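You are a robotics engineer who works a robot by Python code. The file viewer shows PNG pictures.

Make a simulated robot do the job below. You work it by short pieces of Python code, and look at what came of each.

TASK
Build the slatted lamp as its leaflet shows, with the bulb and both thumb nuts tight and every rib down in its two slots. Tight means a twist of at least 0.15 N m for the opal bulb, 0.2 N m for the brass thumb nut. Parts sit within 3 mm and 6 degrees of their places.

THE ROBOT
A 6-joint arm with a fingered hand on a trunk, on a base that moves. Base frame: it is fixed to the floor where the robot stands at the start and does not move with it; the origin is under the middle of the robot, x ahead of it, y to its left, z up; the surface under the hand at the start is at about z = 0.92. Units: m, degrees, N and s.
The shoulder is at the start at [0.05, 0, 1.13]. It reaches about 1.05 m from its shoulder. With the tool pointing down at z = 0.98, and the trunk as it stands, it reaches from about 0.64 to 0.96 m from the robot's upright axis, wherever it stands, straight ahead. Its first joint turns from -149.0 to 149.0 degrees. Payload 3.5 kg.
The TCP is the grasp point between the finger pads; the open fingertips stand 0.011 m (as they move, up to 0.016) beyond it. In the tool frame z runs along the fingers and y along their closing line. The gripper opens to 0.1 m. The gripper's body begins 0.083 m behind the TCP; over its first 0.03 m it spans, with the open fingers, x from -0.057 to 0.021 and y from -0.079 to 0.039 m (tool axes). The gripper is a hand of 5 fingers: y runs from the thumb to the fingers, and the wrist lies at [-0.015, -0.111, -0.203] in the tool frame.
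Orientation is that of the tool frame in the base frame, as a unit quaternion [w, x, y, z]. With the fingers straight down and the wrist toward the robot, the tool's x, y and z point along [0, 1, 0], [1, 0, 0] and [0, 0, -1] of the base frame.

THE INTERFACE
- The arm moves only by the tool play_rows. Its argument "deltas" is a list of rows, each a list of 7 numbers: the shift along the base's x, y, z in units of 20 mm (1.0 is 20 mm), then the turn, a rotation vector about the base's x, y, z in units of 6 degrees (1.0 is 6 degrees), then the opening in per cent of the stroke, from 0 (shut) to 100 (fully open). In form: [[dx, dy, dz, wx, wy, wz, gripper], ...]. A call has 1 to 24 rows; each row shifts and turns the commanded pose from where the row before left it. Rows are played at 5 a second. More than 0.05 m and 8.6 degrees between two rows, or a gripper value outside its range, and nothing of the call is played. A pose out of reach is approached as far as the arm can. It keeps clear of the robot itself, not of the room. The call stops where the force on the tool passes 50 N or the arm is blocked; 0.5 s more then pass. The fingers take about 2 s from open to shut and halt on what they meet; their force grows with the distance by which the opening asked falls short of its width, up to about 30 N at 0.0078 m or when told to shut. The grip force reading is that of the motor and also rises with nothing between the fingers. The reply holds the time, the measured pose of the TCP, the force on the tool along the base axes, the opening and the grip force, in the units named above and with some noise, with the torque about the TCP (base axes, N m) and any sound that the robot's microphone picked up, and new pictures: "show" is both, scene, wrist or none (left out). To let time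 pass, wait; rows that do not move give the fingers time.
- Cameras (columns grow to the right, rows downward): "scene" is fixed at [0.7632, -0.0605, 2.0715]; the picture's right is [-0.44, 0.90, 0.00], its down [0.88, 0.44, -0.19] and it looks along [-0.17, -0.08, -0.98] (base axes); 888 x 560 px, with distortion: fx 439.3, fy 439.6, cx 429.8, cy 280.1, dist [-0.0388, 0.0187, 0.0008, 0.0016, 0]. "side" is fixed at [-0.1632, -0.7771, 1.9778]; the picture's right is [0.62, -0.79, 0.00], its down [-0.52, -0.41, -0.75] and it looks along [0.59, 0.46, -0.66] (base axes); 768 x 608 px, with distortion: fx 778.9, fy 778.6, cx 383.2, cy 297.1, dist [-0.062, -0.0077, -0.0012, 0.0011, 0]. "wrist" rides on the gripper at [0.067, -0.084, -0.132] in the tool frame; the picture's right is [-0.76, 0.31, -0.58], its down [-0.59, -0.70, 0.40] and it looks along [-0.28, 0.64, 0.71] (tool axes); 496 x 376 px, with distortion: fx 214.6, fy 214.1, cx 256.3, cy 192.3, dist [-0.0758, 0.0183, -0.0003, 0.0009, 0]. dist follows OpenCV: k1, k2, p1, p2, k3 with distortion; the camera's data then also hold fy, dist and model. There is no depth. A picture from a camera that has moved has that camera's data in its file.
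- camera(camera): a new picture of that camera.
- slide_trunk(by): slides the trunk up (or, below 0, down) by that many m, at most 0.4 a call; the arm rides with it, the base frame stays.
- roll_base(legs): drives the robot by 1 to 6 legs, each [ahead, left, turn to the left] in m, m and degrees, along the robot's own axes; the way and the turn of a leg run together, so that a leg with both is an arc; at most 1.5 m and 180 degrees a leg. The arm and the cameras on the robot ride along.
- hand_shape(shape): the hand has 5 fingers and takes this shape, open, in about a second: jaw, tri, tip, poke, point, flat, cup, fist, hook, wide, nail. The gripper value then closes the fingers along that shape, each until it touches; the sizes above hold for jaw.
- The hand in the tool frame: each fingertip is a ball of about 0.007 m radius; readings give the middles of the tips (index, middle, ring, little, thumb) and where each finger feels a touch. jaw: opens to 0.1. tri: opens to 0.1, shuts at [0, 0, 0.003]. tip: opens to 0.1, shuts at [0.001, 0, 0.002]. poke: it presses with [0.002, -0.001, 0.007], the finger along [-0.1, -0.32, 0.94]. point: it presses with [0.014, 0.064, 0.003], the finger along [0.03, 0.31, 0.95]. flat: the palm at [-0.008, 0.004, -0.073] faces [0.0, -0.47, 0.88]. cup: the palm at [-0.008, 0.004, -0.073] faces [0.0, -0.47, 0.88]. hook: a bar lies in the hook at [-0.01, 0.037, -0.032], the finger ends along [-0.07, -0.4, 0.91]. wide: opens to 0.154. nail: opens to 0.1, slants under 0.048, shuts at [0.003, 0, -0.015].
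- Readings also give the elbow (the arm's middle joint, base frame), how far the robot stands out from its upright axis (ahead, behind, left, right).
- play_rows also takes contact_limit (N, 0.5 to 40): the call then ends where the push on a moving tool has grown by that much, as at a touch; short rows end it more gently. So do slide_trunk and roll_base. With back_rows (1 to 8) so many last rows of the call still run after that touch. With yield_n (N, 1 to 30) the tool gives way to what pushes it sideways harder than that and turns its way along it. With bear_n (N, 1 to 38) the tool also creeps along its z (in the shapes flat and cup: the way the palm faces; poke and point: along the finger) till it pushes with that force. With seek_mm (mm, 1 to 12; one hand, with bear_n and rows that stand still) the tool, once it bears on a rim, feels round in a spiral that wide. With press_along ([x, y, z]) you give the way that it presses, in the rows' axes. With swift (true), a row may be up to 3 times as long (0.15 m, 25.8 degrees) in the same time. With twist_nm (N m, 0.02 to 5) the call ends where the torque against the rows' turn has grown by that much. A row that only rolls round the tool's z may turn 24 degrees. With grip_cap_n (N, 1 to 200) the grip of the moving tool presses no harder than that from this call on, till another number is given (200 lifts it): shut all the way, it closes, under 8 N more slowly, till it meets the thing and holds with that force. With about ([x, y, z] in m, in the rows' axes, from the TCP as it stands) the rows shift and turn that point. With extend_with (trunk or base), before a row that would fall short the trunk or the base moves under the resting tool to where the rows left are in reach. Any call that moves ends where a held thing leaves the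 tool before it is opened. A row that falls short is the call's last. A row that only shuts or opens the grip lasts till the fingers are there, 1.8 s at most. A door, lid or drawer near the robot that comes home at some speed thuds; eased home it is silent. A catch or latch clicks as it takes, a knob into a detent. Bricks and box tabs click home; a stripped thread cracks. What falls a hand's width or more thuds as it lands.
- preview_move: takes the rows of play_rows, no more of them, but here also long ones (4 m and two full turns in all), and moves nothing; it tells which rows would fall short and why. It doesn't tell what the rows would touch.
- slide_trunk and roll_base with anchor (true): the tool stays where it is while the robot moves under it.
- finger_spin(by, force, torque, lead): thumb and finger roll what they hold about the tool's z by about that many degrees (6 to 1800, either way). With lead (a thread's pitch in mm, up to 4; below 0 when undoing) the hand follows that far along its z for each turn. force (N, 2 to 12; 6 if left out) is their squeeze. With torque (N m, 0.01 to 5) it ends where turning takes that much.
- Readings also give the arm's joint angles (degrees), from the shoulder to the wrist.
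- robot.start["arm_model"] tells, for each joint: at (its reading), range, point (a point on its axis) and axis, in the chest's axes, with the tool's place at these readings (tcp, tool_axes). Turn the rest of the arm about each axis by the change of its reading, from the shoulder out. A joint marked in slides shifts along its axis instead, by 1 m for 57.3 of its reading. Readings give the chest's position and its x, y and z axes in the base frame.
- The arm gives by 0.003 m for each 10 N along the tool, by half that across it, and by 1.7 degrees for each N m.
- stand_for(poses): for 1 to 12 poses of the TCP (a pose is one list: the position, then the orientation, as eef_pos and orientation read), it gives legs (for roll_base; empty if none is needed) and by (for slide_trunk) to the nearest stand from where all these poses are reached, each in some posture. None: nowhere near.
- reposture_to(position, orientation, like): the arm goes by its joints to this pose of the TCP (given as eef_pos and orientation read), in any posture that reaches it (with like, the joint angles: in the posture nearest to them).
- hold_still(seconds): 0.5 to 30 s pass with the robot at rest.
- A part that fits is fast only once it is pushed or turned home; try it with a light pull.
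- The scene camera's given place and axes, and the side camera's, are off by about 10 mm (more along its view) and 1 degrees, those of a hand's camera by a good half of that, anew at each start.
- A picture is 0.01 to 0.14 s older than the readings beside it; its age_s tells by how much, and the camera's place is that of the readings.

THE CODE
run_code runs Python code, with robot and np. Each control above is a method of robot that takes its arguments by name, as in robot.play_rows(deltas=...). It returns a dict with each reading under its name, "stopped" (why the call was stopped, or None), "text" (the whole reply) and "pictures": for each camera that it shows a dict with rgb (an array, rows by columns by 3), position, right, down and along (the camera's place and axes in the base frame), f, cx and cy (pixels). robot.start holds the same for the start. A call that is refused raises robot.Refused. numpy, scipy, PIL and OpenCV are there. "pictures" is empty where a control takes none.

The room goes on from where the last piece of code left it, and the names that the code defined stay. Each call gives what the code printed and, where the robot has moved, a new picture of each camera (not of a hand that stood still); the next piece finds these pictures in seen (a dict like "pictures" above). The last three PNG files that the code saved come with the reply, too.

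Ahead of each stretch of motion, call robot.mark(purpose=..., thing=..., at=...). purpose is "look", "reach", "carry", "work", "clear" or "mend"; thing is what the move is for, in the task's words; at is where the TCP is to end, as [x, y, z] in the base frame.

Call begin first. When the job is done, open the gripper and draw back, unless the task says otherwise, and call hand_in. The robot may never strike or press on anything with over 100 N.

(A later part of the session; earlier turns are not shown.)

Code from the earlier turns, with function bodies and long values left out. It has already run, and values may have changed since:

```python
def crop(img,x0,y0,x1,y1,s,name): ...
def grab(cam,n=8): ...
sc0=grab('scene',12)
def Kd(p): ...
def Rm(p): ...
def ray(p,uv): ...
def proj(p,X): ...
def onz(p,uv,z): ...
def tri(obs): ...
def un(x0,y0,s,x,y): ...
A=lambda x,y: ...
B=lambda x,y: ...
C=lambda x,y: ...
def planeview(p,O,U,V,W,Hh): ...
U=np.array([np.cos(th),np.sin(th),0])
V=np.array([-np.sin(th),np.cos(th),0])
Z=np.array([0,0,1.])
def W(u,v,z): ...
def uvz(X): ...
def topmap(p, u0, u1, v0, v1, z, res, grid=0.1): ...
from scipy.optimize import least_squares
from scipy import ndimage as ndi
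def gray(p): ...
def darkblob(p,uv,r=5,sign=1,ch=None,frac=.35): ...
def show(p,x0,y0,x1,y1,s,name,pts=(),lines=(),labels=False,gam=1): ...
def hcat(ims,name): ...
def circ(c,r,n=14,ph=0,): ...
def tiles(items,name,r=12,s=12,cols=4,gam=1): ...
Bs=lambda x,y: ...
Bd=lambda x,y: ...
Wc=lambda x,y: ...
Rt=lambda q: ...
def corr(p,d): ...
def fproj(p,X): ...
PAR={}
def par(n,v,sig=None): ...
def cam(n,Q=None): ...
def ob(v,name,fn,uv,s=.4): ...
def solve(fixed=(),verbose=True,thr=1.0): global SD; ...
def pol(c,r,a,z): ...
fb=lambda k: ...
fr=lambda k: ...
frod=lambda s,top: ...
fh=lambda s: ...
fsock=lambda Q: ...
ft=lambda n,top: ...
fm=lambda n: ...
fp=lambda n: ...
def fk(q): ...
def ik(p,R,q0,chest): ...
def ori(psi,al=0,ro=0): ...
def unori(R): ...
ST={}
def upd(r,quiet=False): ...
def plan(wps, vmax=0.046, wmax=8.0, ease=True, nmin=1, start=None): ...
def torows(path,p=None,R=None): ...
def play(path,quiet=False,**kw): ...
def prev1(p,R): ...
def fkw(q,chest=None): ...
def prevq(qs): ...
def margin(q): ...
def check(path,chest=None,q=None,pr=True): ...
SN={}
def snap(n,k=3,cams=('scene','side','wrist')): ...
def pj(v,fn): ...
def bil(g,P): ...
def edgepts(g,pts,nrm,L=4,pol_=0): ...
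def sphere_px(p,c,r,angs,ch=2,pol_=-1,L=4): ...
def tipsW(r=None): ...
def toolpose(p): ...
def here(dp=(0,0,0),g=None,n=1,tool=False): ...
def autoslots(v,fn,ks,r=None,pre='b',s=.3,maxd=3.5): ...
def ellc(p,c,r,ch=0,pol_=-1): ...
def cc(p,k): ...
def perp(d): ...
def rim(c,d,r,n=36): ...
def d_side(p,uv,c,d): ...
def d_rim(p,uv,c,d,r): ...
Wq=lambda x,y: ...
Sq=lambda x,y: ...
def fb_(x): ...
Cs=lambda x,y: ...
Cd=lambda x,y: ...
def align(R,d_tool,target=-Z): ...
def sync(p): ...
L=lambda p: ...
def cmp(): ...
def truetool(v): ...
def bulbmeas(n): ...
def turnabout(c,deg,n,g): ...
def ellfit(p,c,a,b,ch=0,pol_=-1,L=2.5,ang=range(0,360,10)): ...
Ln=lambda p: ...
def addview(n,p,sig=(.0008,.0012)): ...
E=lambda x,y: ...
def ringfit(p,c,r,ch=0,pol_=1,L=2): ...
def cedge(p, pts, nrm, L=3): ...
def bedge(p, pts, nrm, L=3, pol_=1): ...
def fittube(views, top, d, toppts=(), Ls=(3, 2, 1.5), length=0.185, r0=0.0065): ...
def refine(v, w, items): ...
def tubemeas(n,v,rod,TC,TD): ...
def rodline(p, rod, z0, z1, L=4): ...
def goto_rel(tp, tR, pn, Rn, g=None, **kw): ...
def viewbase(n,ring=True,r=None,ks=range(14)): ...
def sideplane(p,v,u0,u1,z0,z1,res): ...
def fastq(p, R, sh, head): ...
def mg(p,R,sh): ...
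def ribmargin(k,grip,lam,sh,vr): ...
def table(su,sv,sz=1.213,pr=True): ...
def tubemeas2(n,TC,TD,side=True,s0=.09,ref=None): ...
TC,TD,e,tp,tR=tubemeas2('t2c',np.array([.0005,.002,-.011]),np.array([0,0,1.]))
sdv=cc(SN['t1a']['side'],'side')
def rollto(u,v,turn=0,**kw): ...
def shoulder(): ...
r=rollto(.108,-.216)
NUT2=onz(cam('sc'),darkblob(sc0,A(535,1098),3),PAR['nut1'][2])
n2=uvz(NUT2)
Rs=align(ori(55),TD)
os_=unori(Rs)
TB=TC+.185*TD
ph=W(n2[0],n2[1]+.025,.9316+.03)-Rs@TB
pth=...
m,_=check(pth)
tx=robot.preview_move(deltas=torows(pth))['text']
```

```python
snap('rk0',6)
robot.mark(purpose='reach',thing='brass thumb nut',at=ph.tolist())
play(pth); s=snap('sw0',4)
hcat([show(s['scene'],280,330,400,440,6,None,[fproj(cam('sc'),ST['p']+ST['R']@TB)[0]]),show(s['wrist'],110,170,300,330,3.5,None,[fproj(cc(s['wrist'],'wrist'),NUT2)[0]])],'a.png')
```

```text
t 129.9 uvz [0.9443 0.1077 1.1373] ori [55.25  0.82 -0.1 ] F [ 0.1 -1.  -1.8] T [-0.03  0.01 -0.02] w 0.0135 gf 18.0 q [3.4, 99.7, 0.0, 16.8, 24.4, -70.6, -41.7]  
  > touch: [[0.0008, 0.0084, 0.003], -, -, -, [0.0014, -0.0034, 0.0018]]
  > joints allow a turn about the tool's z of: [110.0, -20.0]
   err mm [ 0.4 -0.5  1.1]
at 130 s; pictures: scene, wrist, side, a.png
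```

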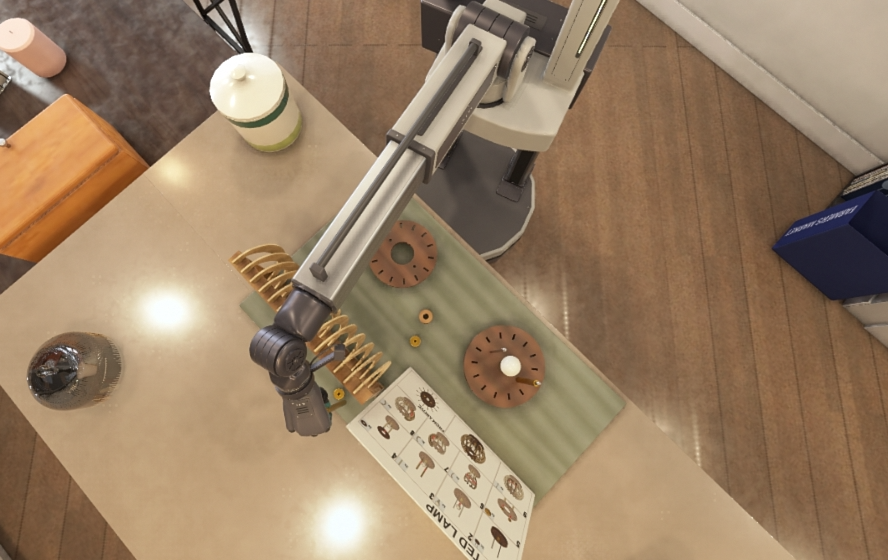

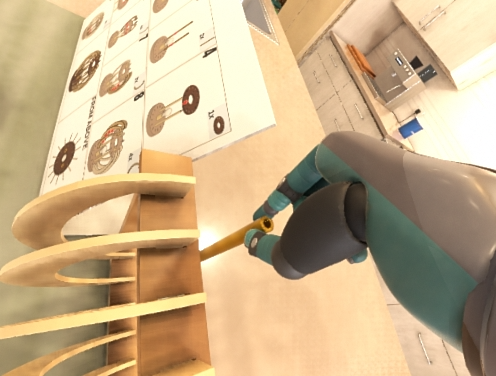

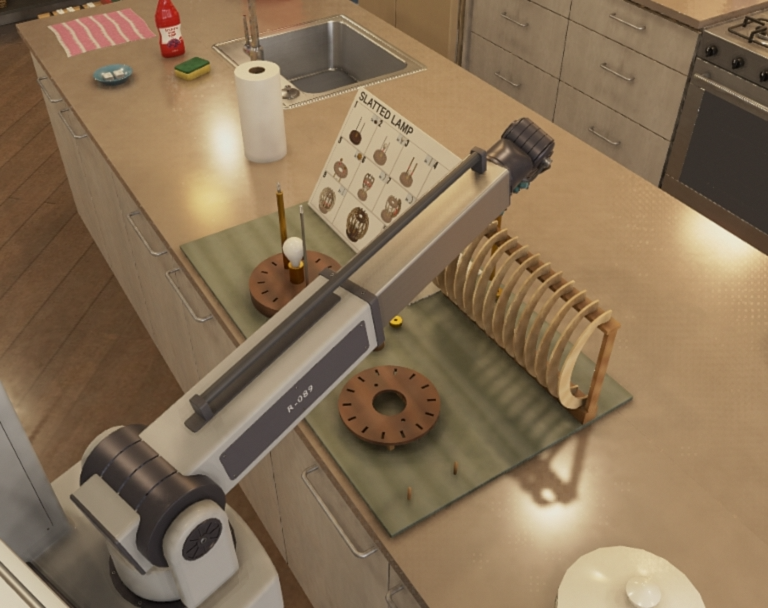

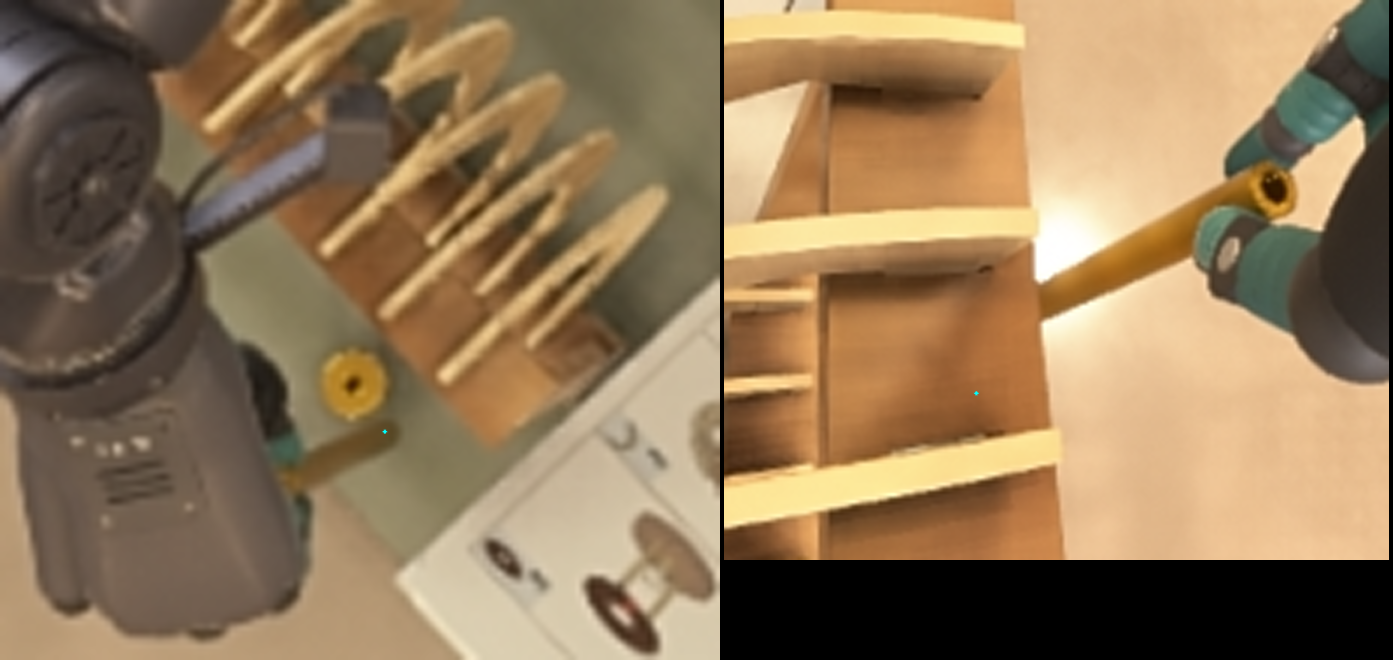

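```python
def meantool(w=None):
    w=w or robot.camera(camera='wrist')['pictures']['wrist']; tp,tR=toolpose(w); return (tp+ST['p'])/2,tR
def nutpos(p,guess):
    c=cam('sc'); g=p['rgb'].astype(float); y=g[...,0]+g[...,1]*.3-1.6*g[...,2]; y=ndi.gaussian_filter(y,3); q=fproj(c,guess)[0]; x0,y0=int(q[0]),int(q[1]); R_=7
    k=np.unravel_index(y[y0-R_:y0+R_+1,x0-R_:x0+R_+1].argmax(),(2*R_+1,)*2); q=np.array([x0-R_+k[1],y0-R_+k[0]],float)
    q=darkblob(p,q,2,ch=0); return onz(c,q,PAR['nut1'][2]),q
def tubeend(p,e,dd):
    c=cam('sc'); c=dict(c,rgb=p['rgb']); off=np.zeros(3)
    for L in(2.5,1.5,1.2):
        ee=e+off; n=np.cross(dd,ee-c['position']); n/=np.linalg.norm(n); Cc=ee-np.outer(np.linspace(.0,.06,10),dd); vv=ee-c['position']; a=vv-dd*(vv@dd); a/=np.linalg.norm(a); an=np.radians(np.linspace(-50,50,7))
        X=np.vstack([Cc+.0061*n,Cc-.0061*n,ee-.0061*(np.outer(np.cos(an),a)+np.outer(np.sin(an),n))]); X0=np.vstack([Cc,Cc,np.tile(ee,(7,1))]); q=fproj(c,X); nn=q-fproj(c,X0); nn/=np.linalg.norm(nn,axis=1)[:,None]
        E_,st=bedge(c,q,nn,L); ok=st>3
        s=least_squares(lambda x:np.r_[(((fproj(c,X+W(x[0],x[1],0))-E_)*nn).sum(1)[ok]+x[2])/.3,x[2]/.2],np.zeros(3),x_scale=[1e-3,1e-3,1],loss='soft_l1'); off=off+W(s.x[0],s.x[1],0)
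    return e+off
SW=[]
def swlook(guess):
    p=grab('scene',4); tp,tR=meantool(); e=tp+tR@TB; n,q=nutpos(p,guess); e2=tubeend(p,e,tR@TD)
    print('nut',uvz(n)[:2],'tube model',uvz(e),'seen-model',(uvz(e2-e)[:2]*1e3).round(1),'nut-tube',(uvz(n-e2)[:2]*1e3).round(1),'dist %.1f'%(np.linalg.norm((n-e2)[:2])*1e3))
    SW.append((n,e,e2)); show(p,q[0]-30,q[1]-30,q[0]+30,q[1]+30,10,'a.png',[q,fproj(cam('sc'),e2)[0]],[fproj(cam('sc'),rim(n,Z,.013)),fproj(cam('sc'),rim(e2,Z,.0061))]); return n,e,e2
n,e,e2=swlook(NUT2)
```

```text
nut [0.9448 0.0856] tube model [0.9453 0.109  0.9626] seen-model [0.5 1.7] nut-tube [ -1.  -25.1] dist 25.1
at 130 s; pictures: a.png
```

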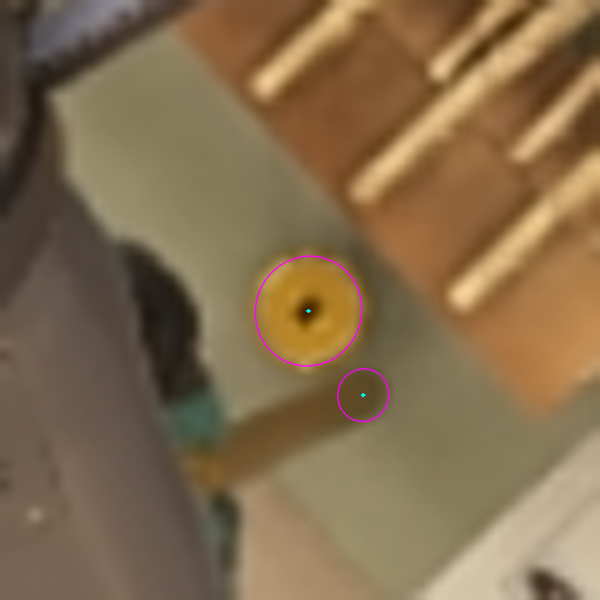

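```python
robot.mark(purpose='work',thing='brass thumb nut',at=(ST['cp']+W(0,-.028,-.027)).tolist())
o=unori(ST['cR']); p0=uvz(ST['cp'])
play(plan([(p0+[-.0008,-.001,.9352-.9626],o,0)],vmax=.012))
play(here((0,-.025,0),n=5),contact_limit=2.5)
n,e,e2=swlook(NUT2+W(0,-.018,0))
```

```text
t 131.0 uvz [0.9446 0.1067 1.1092] ori [55.25  0.92 -0.05] F [ 0.  -0.1 -1.1] T [-0.02  0.02  0.04] w 0.0135 gf 17.7 q [3.4, 97.7, 0.0, 16.5, 24.8, -68.8, -42.6]  
  > touch: [[0.0011, 0.0084, 0.0028], -, -, -, [0.0011, -0.0039, 0.0026]]
  > joints allow a turn about the tool's z of: [110.0, -20.0]
   err mm [ 1.5 -0.6  0.4]
t 132.5 uvz [0.943  0.0819 1.1077] ori [55.25  0.92 -0.05] F [ 0.2 -0.2 -0.5] T [ 0.    0.02 -0.02] w 0.0135 gf 18.2 q [5.2, 97.7, 0.0, 16.1, 25.7, -69.5, -44.4]  
  > touch: [[0.0015, 0.0079, 0.0032], -, -, -, [0.0006, -0.004, 0.0019]]
  > joints allow a turn about the tool's z of: [110.0, -30.0]
   err mm [-0.1 -0.3 -1.1]
nut [0.9408 0.0906] tube model [0.9434 0.0836 0.934 ] seen-model [-1.1  5.1] nut-tube [-1.5  1.9] dist 2.4
at 133 s; pictures: scene, wrist, side, a.png
```

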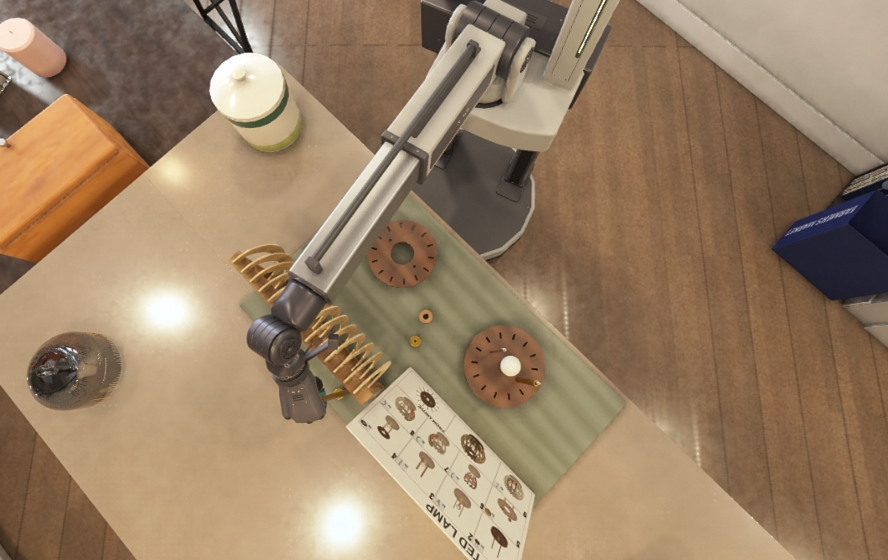

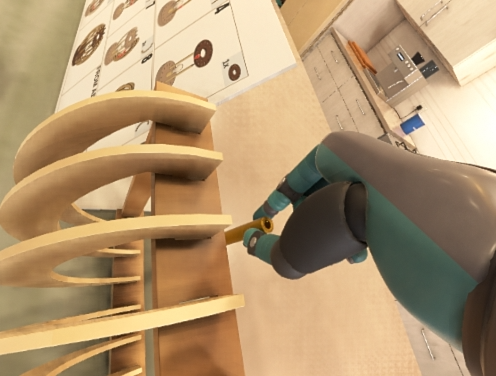

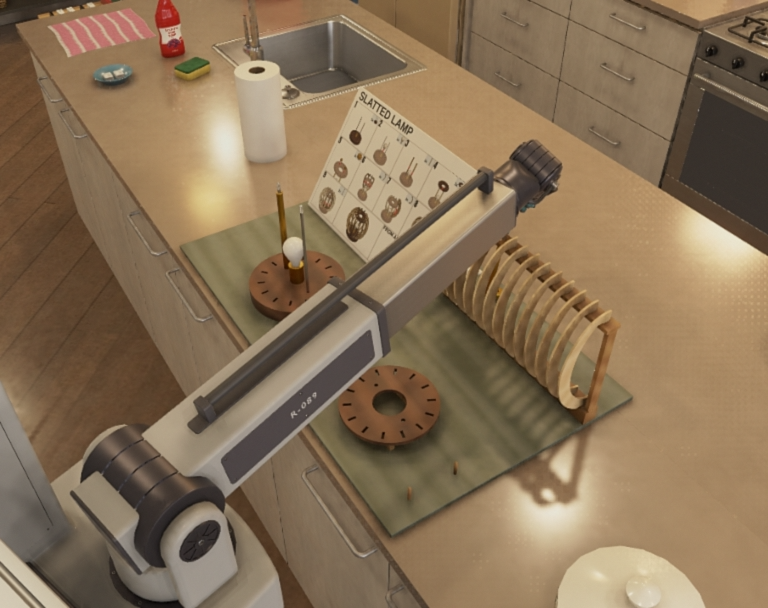

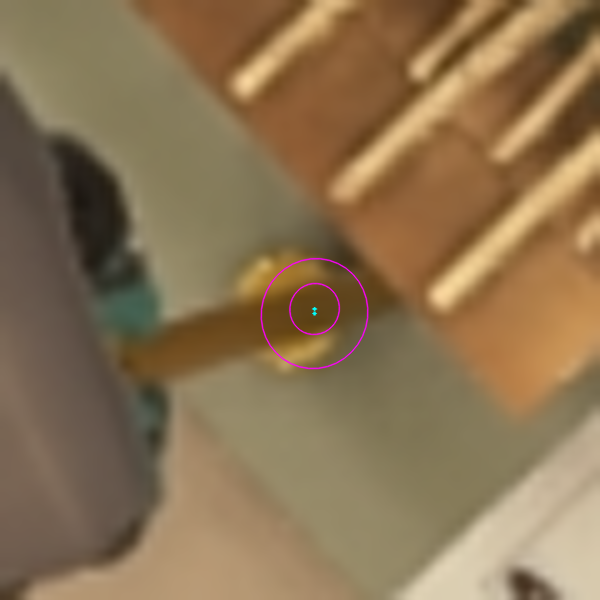

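```python
p0=uvz(ST['cp'])
pth=plan([(p0+[.001,.022,.004],(60,1,0),0),(p0+[.002,.032,.006],(82,1,0),0)],vmax=.015,wmax=6)
m,_=check(pth); tx=robot.preview_move(deltas=torows(pth))['text']; print(m,len(pth),tx)
for ps,ro in((82,0),(90,0),(90,-10),(90,-15),(90,-20),(90,-25)):
    print(ps,ro,[int(mg(W(.947,v,1.11),ori(ps,1,ro),shoulder())) for v in(.11,.05,0,-.05,-.1,-.15,-.22)])
```

```text
[0.943 0.09  1.11 ] [56.  1.  0.] wrist [ 0.892 -0.014  1.311] [  4.8  97.9  16.2  26.1 -69.7 -44.9] m 14 
[0.944 0.103 1.112] [59.  1.  0.] wrist [ 0.898 -0.003  1.313] [  4.1  97.9  16.7  27.1 -70.8 -47.1] m 12 
[0.944 0.109 1.114] [64.  1.  0.] wrist [ 0.908 -0.001  1.315] [  4.2  97.9  17.3  29.3 -73.2 -51.9] m 9 
[0.945 0.112 1.114] [70.  1.  0.] wrist [ 0.919 -0.001  1.315] [  4.3  97.9  17.8  31.3 -75.9 -56.7] m 6 
[0.945 0.113 1.115] [75.  1.  0.] wrist [ 0.929 -0.001  1.316] [  4.5  97.8  18.4  33.1 -78.7 -61.4] m 3 
[0.945 0.114 1.115] [80.  1.  0.] wrist [ 0.94  -0.001  1.316] [  4.8  97.7  19.   34.6 -81.6 -65.9] m 0 
[0.945 0.114 1.115] [82.  1.  0.] wrist [ 0.944 -0.001  1.316] [  4.8  97.7  19.2  35.1 -82.8 -67.7] m -1 BAD
-1.1445152904724587 7 every row is in reach
fingertips at the last pose, as now bent (base frame): [[0.935, -0.188, 1.113], [0.93, -0.217, 1.164], [0.942, -0.228, 1.17], [0.951, -0.229, 1.178], [0.926, -0.206, 1.113]]
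82 0 [-1, 0, -2, -4, -6, -7, -9]
90 0 [-5, -4, -6, -8, -9, -9, -10]
90 -10 [3, 4, 3, 2, 1, 1, 2]
90 -15 [8, 9, 8, 8, 8, 8, 9]
90 -20 [13, 14, 14, 14, 14, 15, 17]
90 -25 [18, 21, 21, 21, 22, 23, 22]
at 133 s; pictures: scene, wrist, side
```

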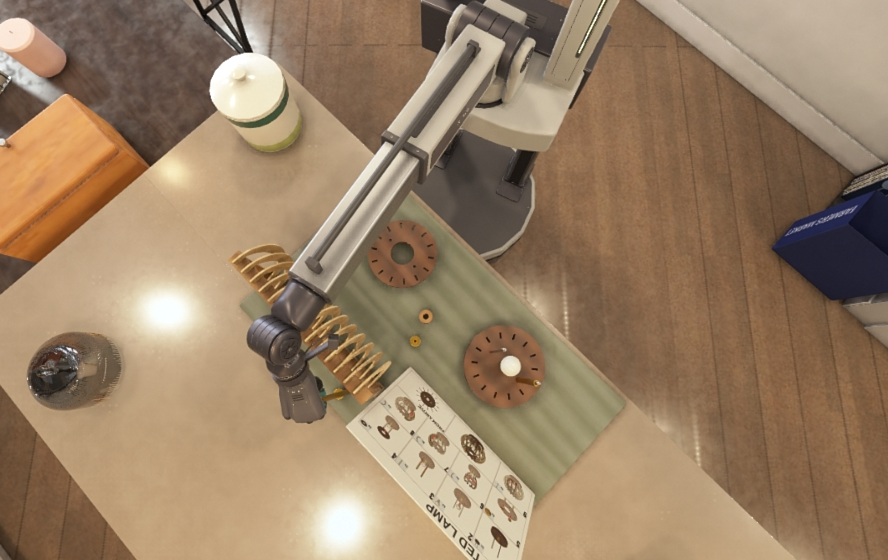

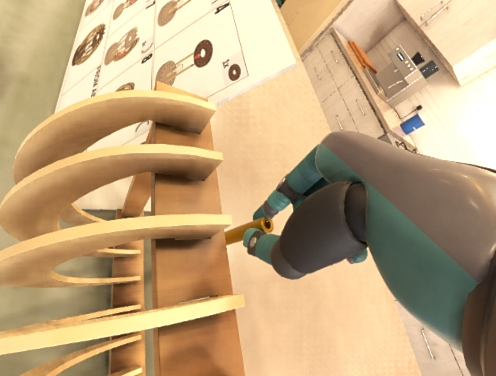

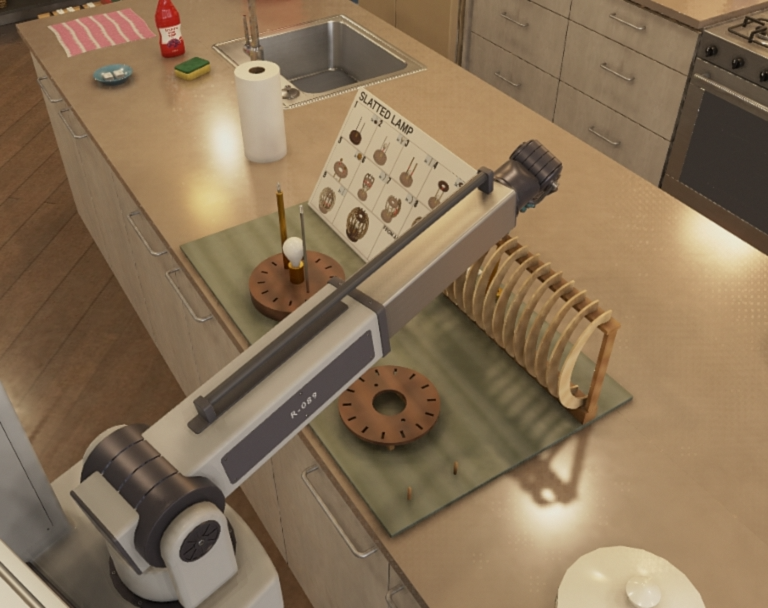

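```python
pth=plan([(p0+[.001,.02,.004],(62,1,-2),0),((.946,.110,1.114),(90,1,-10),0)],vmax=.015,wmax=6.5)
m,_=check(pth,pr=False); tx=robot.preview_move(deltas=torows(pth))['text']; print(m,len(pth),tx)
robot.mark(purpose='mend',thing='brass thumb nut',at=pth[-1][0].tolist())
if tx.startswith('every'):
    play(pth); s=snap('sw1',4); tp,tR=meantool(s['wrist'])
    hcat([show(s['scene'],300,360,370,430,10,None,fproj(cam('sc'),[NUT2,tp+tR@TB,tp-Z*.174])),show(s['wrist'],150,170,300,330,4,None)],'a.png')
```

```text
4.116446008989776 7 every row is in reach
fingertips at the last pose, as now bent (base frame): [[0.934, -0.192, 1.112], [0.924, -0.219, 1.164], [0.936, -0.227, 1.172], [0.944, -0.227, 1.182], [0.927, -0.212, 1.112]]
t 134.5 uvz [0.9462 0.1101 1.1135] ori [ 90.08   0.98 -10.07] F [-0.5 -0.4 -1.1] T [-0.    0.01  0.05] w 0.0134 gf 17.8 q [4.8, 97.7, 0.0, 18.4, 35.0, -79.8, -80.1]  
  > touch: [[0.0005, 0.0096, 0.0027], -, -, -, [0.0, -0.0024, 0.0014]]
  > joints allow a turn about the tool's z of: [160.0, 0.0]
   err mm [ 0.2  0.1 -0.5]
at 135 s; pictures: scene, wrist, side, a.png
```

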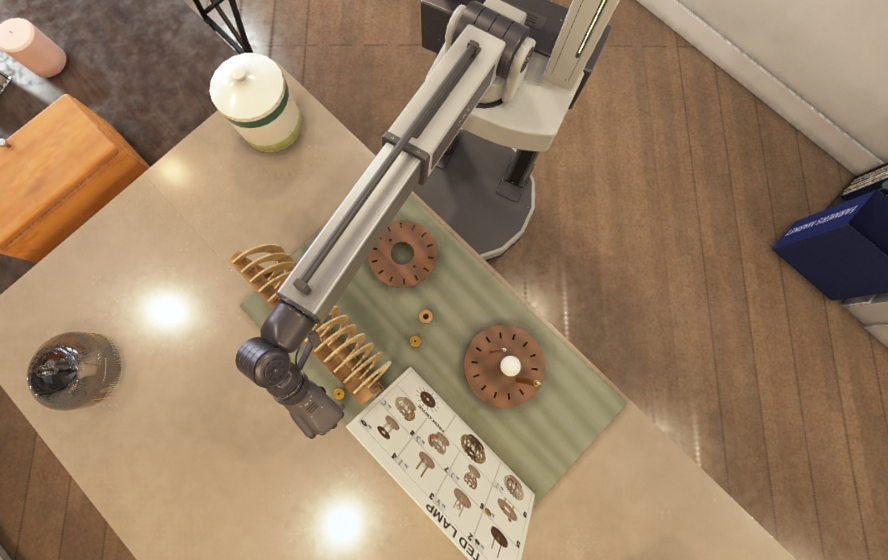

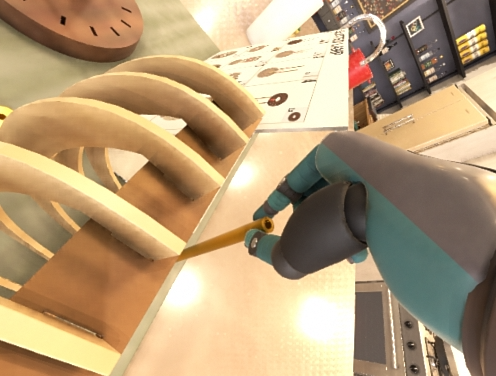

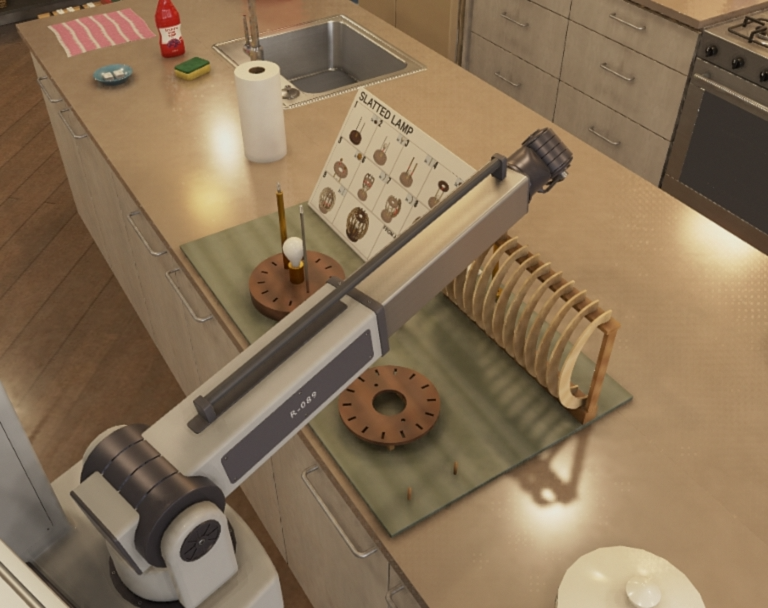

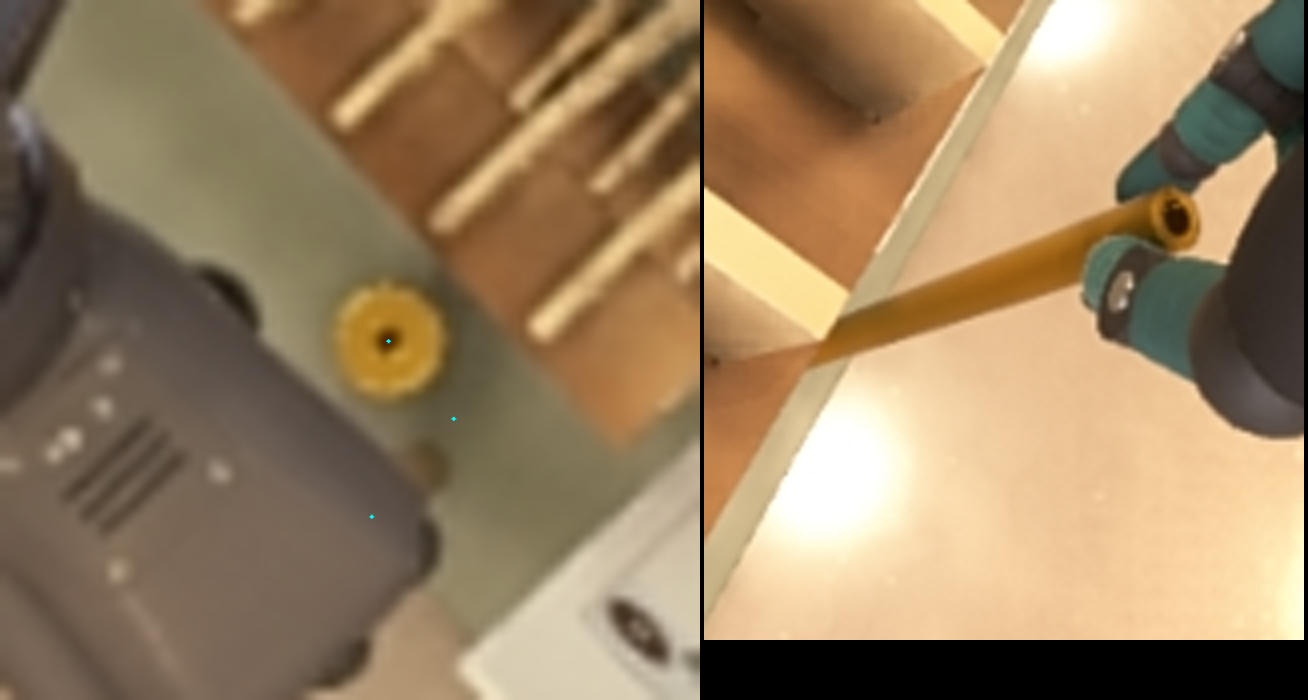

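```python
def tubewrist(w,a0,b0,smax=.125,bsig=.004,scenept=None,tpR=None):
    # pivot model in the tool frame; returns top, dir
    tp,tR=toolpose(w); cw=cc(w,'wrist'); x=np.array([.0006,.0025,-.0104,a0,b0])
    def un_(x): d=np.array([x[3],x[4],1.]); d/=np.linalg.norm(d); return np.array([x[0]-.0134*d[0],x[1],x[2]]),d
    c,d=un_(x); tq=ringfit(w,fproj(cw,tp+tR@c)[0],3.6,L=2.5)[0]; tq=ringfit(w,tq,3.6)[0]
    for L in(5,3,2,1.5):
        c,d=un_(x); c=tp+tR@c; d=tR@d; Cc=c+np.outer(np.linspace(.045,smax,20),d); n=np.cross(d,c-cw['position']); n/=np.linalg.norm(n); D=[];EE=[]
        for sg in(1,-1):
            q=fproj(cw,Cc+sg*.0061*n); nn=q-fproj(cw,Cc); nn/=np.linalg.norm(nn,axis=1)[:,None]; e_,st=bedge(cw,q,nn,L); D+=[ray(cw,a) for a in e_[st>6]]; EE+=list(e_[st>6])
        D=np.array(D)
        def f(x):
            c,d=un_(x); cW=tp+tR@c; dW=tR@d; n=np.cross(dW,D); n/=np.linalg.norm(n,axis=1)[:,None]
            r=list((np.abs(n@(cW-cw['position']))-.0061)/.0004)+list((fproj(cw,cW)[0]-tq)/.3)+list((x[:3]-[.0006,.0025,-.0104])/[.001,.0015,.0015])+[(x[4]-b0)/bsig]
            if scenept is not None: r+=list((fproj(cam('sc'),tpR[0]+tpR[1]@(c+.185*d))[0]-scenept)/.4)
            return np.array(r)
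        x=least_squares(f,x,x_scale=1e-3,loss='soft_l1').x
    return un_(x),x,np.array(EE)
tp,tR=meantool(SN['sw1']['wrist'])
(TC,TD),xx,EE=tubewrist(SN['sw1']['wrist'],.1,-.0176,bsig=.02,scenept=un(300,360,10,424,466),tpR=(tp,tR)); print(xx,uvz(tp+tR@(TC+.185*TD)),np.degrees(uvz(tR@TD)[:2]))
(TC_,TD_),xx_,EE=tubewrist(SN['sw1']['wrist'],.1,-.0176); print(xx_,uvz(tp+tR@(TC_+.185*TD_)))
show(SN['sw1']['wrist'],150,170,300,330,5,'a.png',EE)
```

```text
[ 0.0008  0.0024 -0.0105  0.0961 -0.0158] [0.9603 0.1124 0.9401] [4.4333 0.1416]
[ 0.0009  0.0023 -0.0106  0.0979 -0.0182] [0.9599 0.1119 0.9402]
at 135 s; pictures: a.png
```

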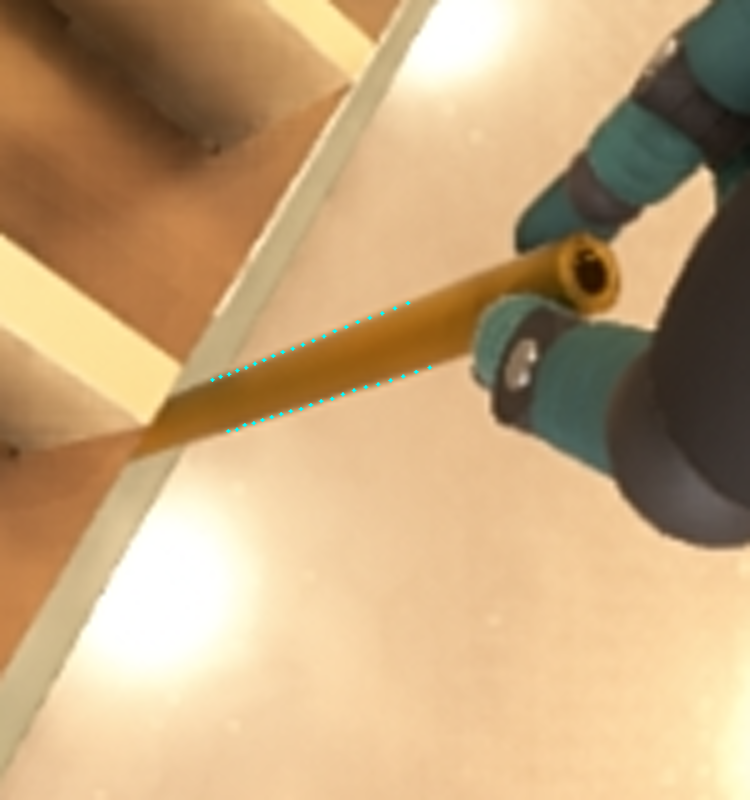

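```python
TB=TC+.185*TD
Rn=ori(90,1,-8.5); pn=W(.9448,.0857+.023,.9352)-Rn@TB; print(uvz(pn))
play(goto_rel(tp,tR,pn,Rn,nmin=3),grip_cap_n=200)
XX=xx
def swlook(guess,name=None,hole=True):
    global TC,TD,TB,XX
    p=grab('scene',4); w=grab('wrist',2); tp,tR=meantool(w)
    (TC,TD),XX,EE=tubewrist(w,XX[3],-.0165,smax=.115); TB=TC+.185*TD; e=tp+tR@TB
    c=dict(cam('sc'),rgb=p['rgb']); n=np.array(guess,float)
    for L in(4,2.5,1.5):
        an=np.radians(np.arange(110,300,12)); Xr=n+.013*(np.outer(np.cos(an),U)+np.outer(np.sin(an),V)); q=fproj(c,Xr); nn=q-fproj(c,n); nn/=np.linalg.norm(nn,axis=1)[:,None]
        E_,st=edgepts(p['rgb'][...,0].astype(float)-p['rgb'][...,2],q,nn,L,-1); ok=st>5
        s=least_squares(lambda x:np.r_[(((fproj(c,Xr+W(x[0],x[1],0))-E_)*nn).sum(1)[ok]+x[2])/.3,x[2]/.3],np.zeros(3),x_scale=[1e-3,1e-3,1],loss='soft_l1'); n=n+W(s.x[0],s.x[1],0)
    q=darkblob(p,fproj(c,n)[0],2,ch=0); nh=onz(c,q,n[2]); print('rim',uvz(n)[:2],'hole',uvz(nh)[:2])
    if hole and np.linalg.norm(nh-n)<.003: n=nh
    print('tilt',XX[3:].round(3),'tube',uvz(e),'nut-tube',(uvz(n-e)[:2]*1e3).round(1),'dist %.1f'%(np.linalg.norm((n-e)[:2])*1e3))
    q=fproj(c,n)[0]; SW.append((n,e)); hcat([show(p,q[0]-30,q[1]-30,q[0]+30,q[1]+30,10,None,[q,fproj(c,e)[0]],[fproj(c,rim(n,Z,.013)),fproj(c,rim(e,Z,.0061))]),show(w,150,170,300,330,4,None,EE)],'a.png'); return n,e
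n,e=swlook(NUT2)
```

```text
[0.9362 0.1062 1.1094]
t 135.4 uvz [0.9363 0.1063 1.109 ] ori [89.87  0.9  -8.81] F [ 0.2 -1.3 -0.8] T [0.02 0.03 0.06] w 0.0066 gf 30.5 q [4.8, 97.5, 0.0, 17.9, 35.0, -80.6, -79.5]  
  > touch: [[0.0009, 0.01, 0.0032], -, -, -, [0.0006, -0.0021, 0.0027]]
  > joints allow a turn about the tool's z of: [160.0, -10.0]
   err mm [ 1.5 -0.1 -0.3]
rim [0.9453 0.0858] hole [0.9445 0.0856]
tilt [ 0.035 -0.017] tube [0.9553 0.1099 0.9369] nut-tube [-10.8 -24.3] dist 26.6
at 135 s; pictures: scene, wrist, side, a.png
```

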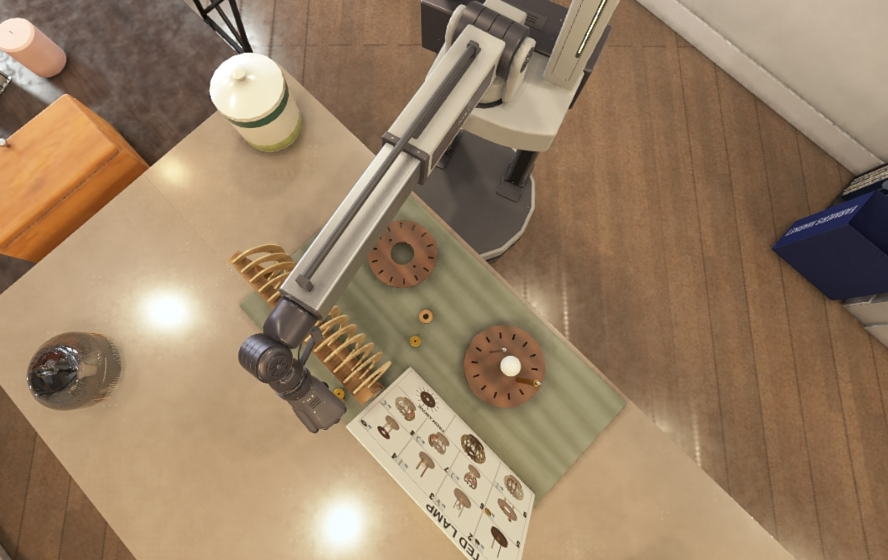

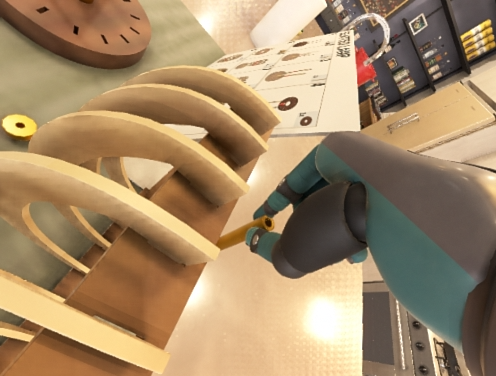

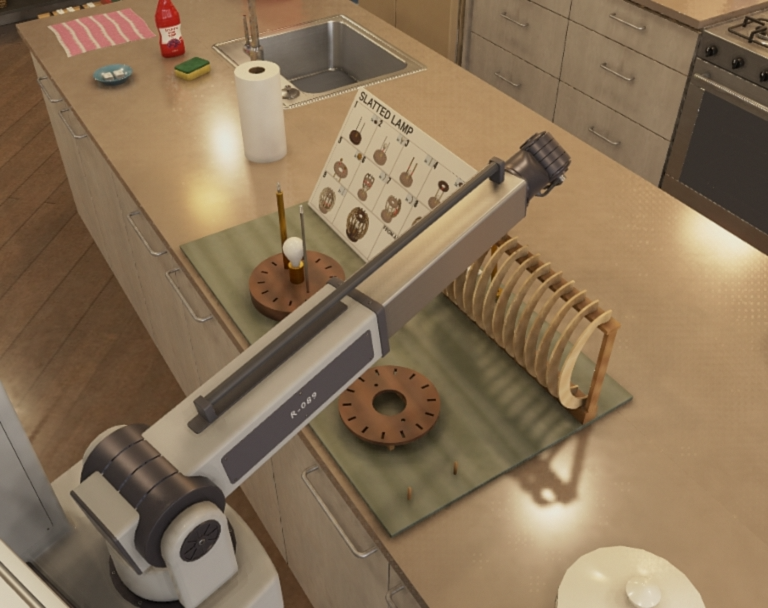

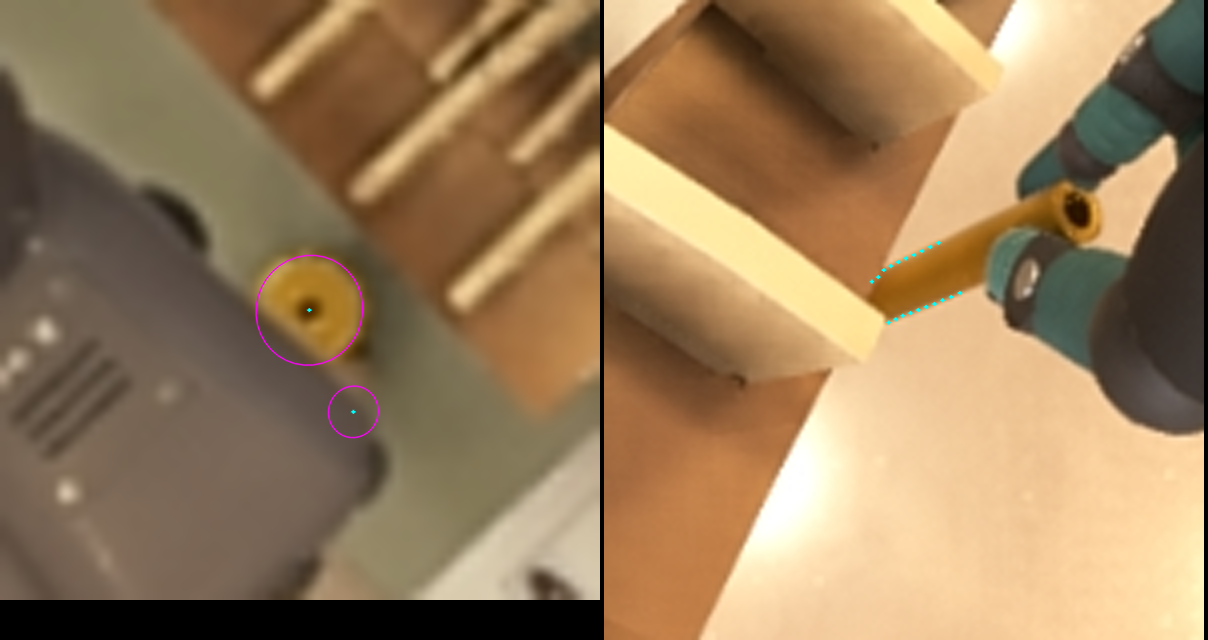

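```python
tp,tR=meantool()
Rn=ori(84,1,-2.5); TBg=np.array([.0008+.022*.172,-.0005,.1745]); pn=W(.9446,.0857+.0235,.9355)-Rn@TBg; print(uvz(pn),mg(pn,Rn,shoulder()))
pth=goto_rel(tp,tR,pn,Rn,nmin=3); tx=robot.preview_move(deltas=torows(pth))['text']; print(tx)
if tx.startswith('every'):
    play(pth); n,e=swlook(NUT2)
```

```text
[0.9413 0.107  1.11  ] 1.6709161175944587
every row is in reach
fingertips at the last pose, as now bent (base frame): [[0.928, -0.193, 1.108], [0.922, -0.223, 1.16], [0.934, -0.233, 1.166], [0.943, -0.234, 1.175], [0.92, -0.211, 1.109]]
t 136.5 uvz [0.9403 0.1067 1.1107] ori [83.8   0.85 -2.75] F [ 0.6  0.2 -0.9] T [-0.01 -0.03  0.03] w 0.0066 gf 30.0 q [5.1, 97.4, 0.0, 18.7, 34.8, -81.9, -71.1]  
  > touch: [[0.0013, 0.0087, 0.0034], -, -, -, [0.0009, -0.0034, 0.0021]]
  > joints allow a turn about the tool's z of: [140.0, 0.0]
   err mm [0.1 0.3 0.6]
rim [0.9451 0.0858] hole [0.9445 0.0857]
tilt [ 0.018 -0.018] tube [0.9443 0.1072 0.9371] nut-tube [  0.2 -21.5] dist 21.5
at 136 s; pictures: scene, wrist, side, a.png
```

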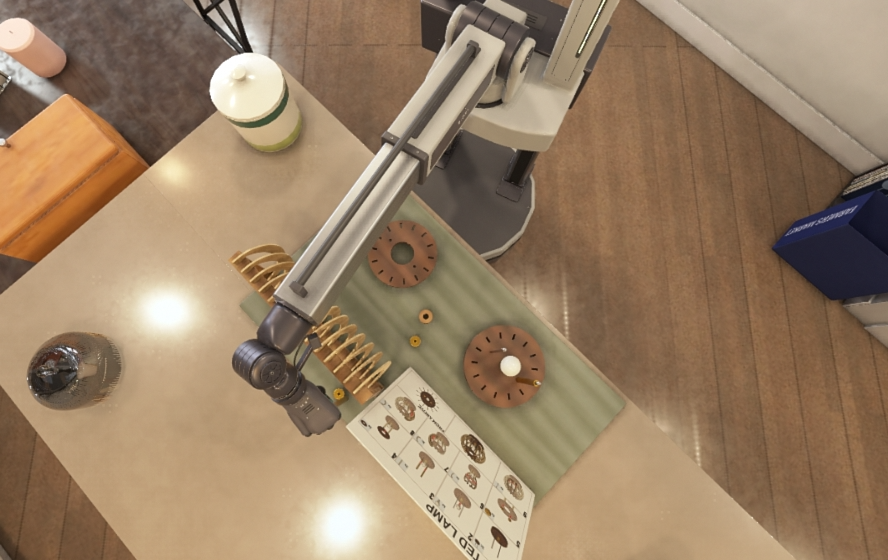

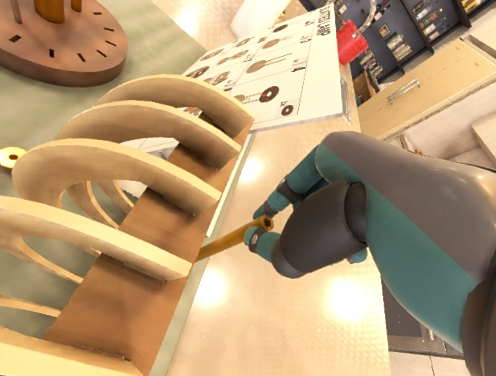

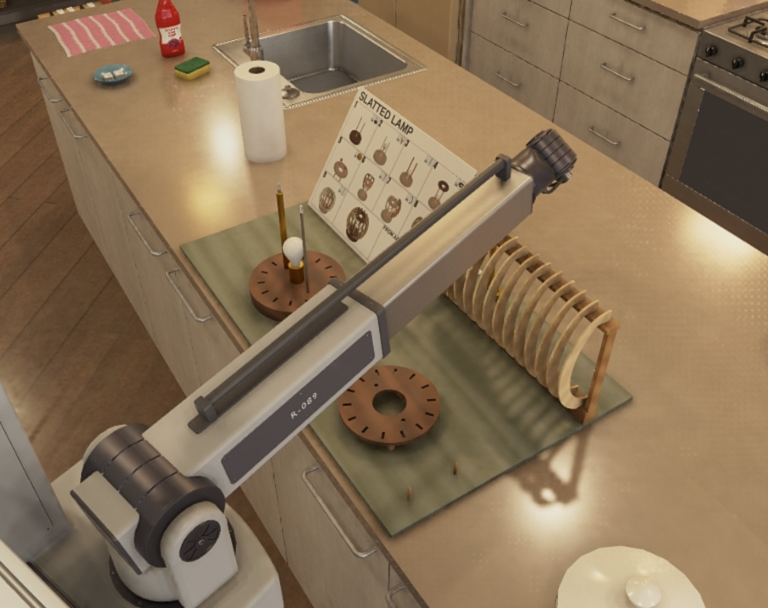

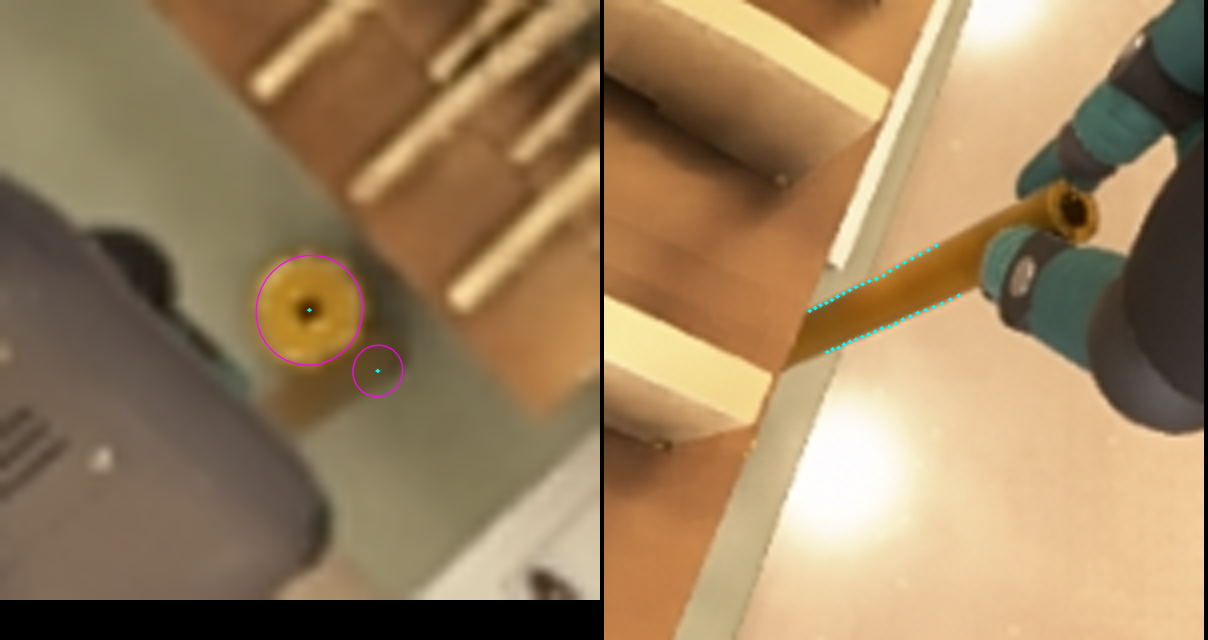

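```python
def swfit(p,w,tp,tR,x0,scguess=None,smax=.11,smin_sc=.13):
    cw=cc(w,'wrist'); wp,wR=toolpose(w); c_=dict(cam('sc'),rgb=p['rgb']); x=np.array(x0,float)
    def un_(x): d=np.array([x[3],x[4],1.]); d/=np.linalg.norm(d); return np.array([x[0]-.0134*d[0],x[1]-.0134*d[1],x[2]]),d
    c,d=un_(x); tq=ringfit(w,fproj(cw,wp+wR@c)[0],3.6,L=2.5)[0]; tq=ringfit(w,tq,3.6)[0]
    for it,L in enumerate((4,2.5,1.5,1.2)):
        c,d=un_(x); cW=wp+wR@c; dW=wR@d; Cc=cW+np.outer(np.linspace(.045,smax,20),dW); n=np.cross(dW,cW-cw['position']); n/=np.linalg.norm(n); D=[];EE=[]
        for sg in(1,-1):
            q=fproj(cw,Cc+sg*.0061*n); nn=q-fproj(cw,Cc); nn/=np.linalg.norm(nn,axis=1)[:,None]; e_,st=bedge(cw,q,nn,L); D+=[ray(cw,a) for a in e_[st>8]]; EE+=list(e_[st>8])
        D=np.array(D)
        def scX(x):
            c,d=un_(x); dd=tR@d; ee=tp+tR@c+.185*dd; n=np.cross(dd,ee-c_['position']); n/=np.linalg.norm(n); Cc=ee-np.outer(np.linspace(0,.185-smin_sc,8),dd); vv=ee-c_['position']; a=vv-dd*(vv@dd); a/=np.linalg.norm(a); an=np.radians(np.linspace(-60,60,7))
            return np.vstack([Cc+.0061*n,Cc-.0061*n,ee-.0061*(np.outer(np.cos(an),a)+np.outer(np.sin(an),n))]),np.vstack([Cc,Cc,np.tile(ee,(7,1))]),ee
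        X,X0,_=scX(x); q=fproj(c_,X); nn=q-fproj(c_,X0); nn/=np.linalg.norm(nn,axis=1)[:,None]; Es,st=bedge(c_,q,nn,min(L,2)); ok=st>3
        def f(x):
            c,d=un_(x); cW=wp+wR@c; n=np.cross(wR@d,D); n/=np.linalg.norm(n,axis=1)[:,None]
            r=list((np.abs(n@(cW-cw['position']))-.0061)/.0006)+list((fproj(cw,cW)[0]-tq)/.3)+list((x[:3]-[.0008,.0025,-.0104])/[.001,.0015,.0015])+list((x[3:]-np.array(x0)[3:])/.05)
            X,_,ee=scX(x)
            if scguess is not None: r+=list((fproj(c_,ee)[0]-scguess)/(.3 if it==0 else .6))
            if it>0 or scguess is None: r+=list(((fproj(c_,X)-Es)*nn).sum(1)[ok]/.5)
            return np.array(r)
        x=least_squares(f,x,x_scale=1e-3,loss='soft_l1').x
    return un_(x),x,np.array(EE),Es[ok]
def nutfit(p,guess):
    c=dict(cam('sc'),rgb=p['rgb']); n=np.array(guess,float)
    for L in(4,2.5,1.5):
        an=np.radians(np.arange(150,360,12)); Xr=n+.013*(np.outer(np.cos(an),U)+np.outer(np.sin(an),V)); q=fproj(c,Xr); nn=q-fproj(c,n); nn/=np.linalg.norm(nn,axis=1)[:,None]
        E_,st=edgepts(p['rgb'][...,0].astype(float)-p['rgb'][...,2],q,nn,L,-1); ok=st>5
        s=least_squares(lambda x:np.r_[(((fproj(c,Xr+W(x[0],x[1],0))-E_)*nn).sum(1)[ok]+x[2])/.3,x[2]/.3],np.zeros(3),x_scale=[1e-3,1e-3,1],loss='soft_l1'); n=n+W(s.x[0],s.x[1],0)
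    q=darkblob(p,fproj(c,n)[0],2,ch=0); nh=onz(c,q,n[2]); return nh if np.linalg.norm(nh-n)<.003 else n
def swlook(guess,scguess=None):
    global TC,TD,TB,XX,SWP
    p=grab('scene',6); w=grab('wrist',2); tp,tR=meantool(w); SWP=(p,w,tp,tR); n=nutfit(p,guess)
    (TC,TD),XX,EE,ES=swfit(p,w,tp,tR,XX,scguess); TB=TC+.185*TD; e=tp+tR@TB; c=cam('sc')
    print('nut',uvz(n)[:2],'x',XX.round(4),'tube',uvz(e),'nut-tube',(uvz(n-e)[:2]*1e3).round(1),'dist %.1f'%(np.linalg.norm((n-e)[:2])*1e3))
    q=fproj(c,n)[0]; SW.append((n,e)); hcat([show(p,q[0]-22,q[1]-22,q[0]+22,q[1]+22,15,None,np.vstack([q,ES]),[fproj(c,rim(n,Z,.013)),fproj(c,rim(e,Z,.0061))],gam=.8),show(w,150,170,300,330,4,None,EE)],'a.png'); return n,e
q=fproj(cam('sc'),n)[0]
n,e=swlook(NUT2,un(int(q[0]-30),int(q[1]-30),10,382,347))
```

```text
nut [0.9445 0.0857] x [ 0.0004  0.0036 -0.0094  0.0411 -0.044 ] tube [0.9415 0.1046 0.9346] nut-tube [  3.  -18.9] dist 19.2
at 136 s; pictures: a.png
```

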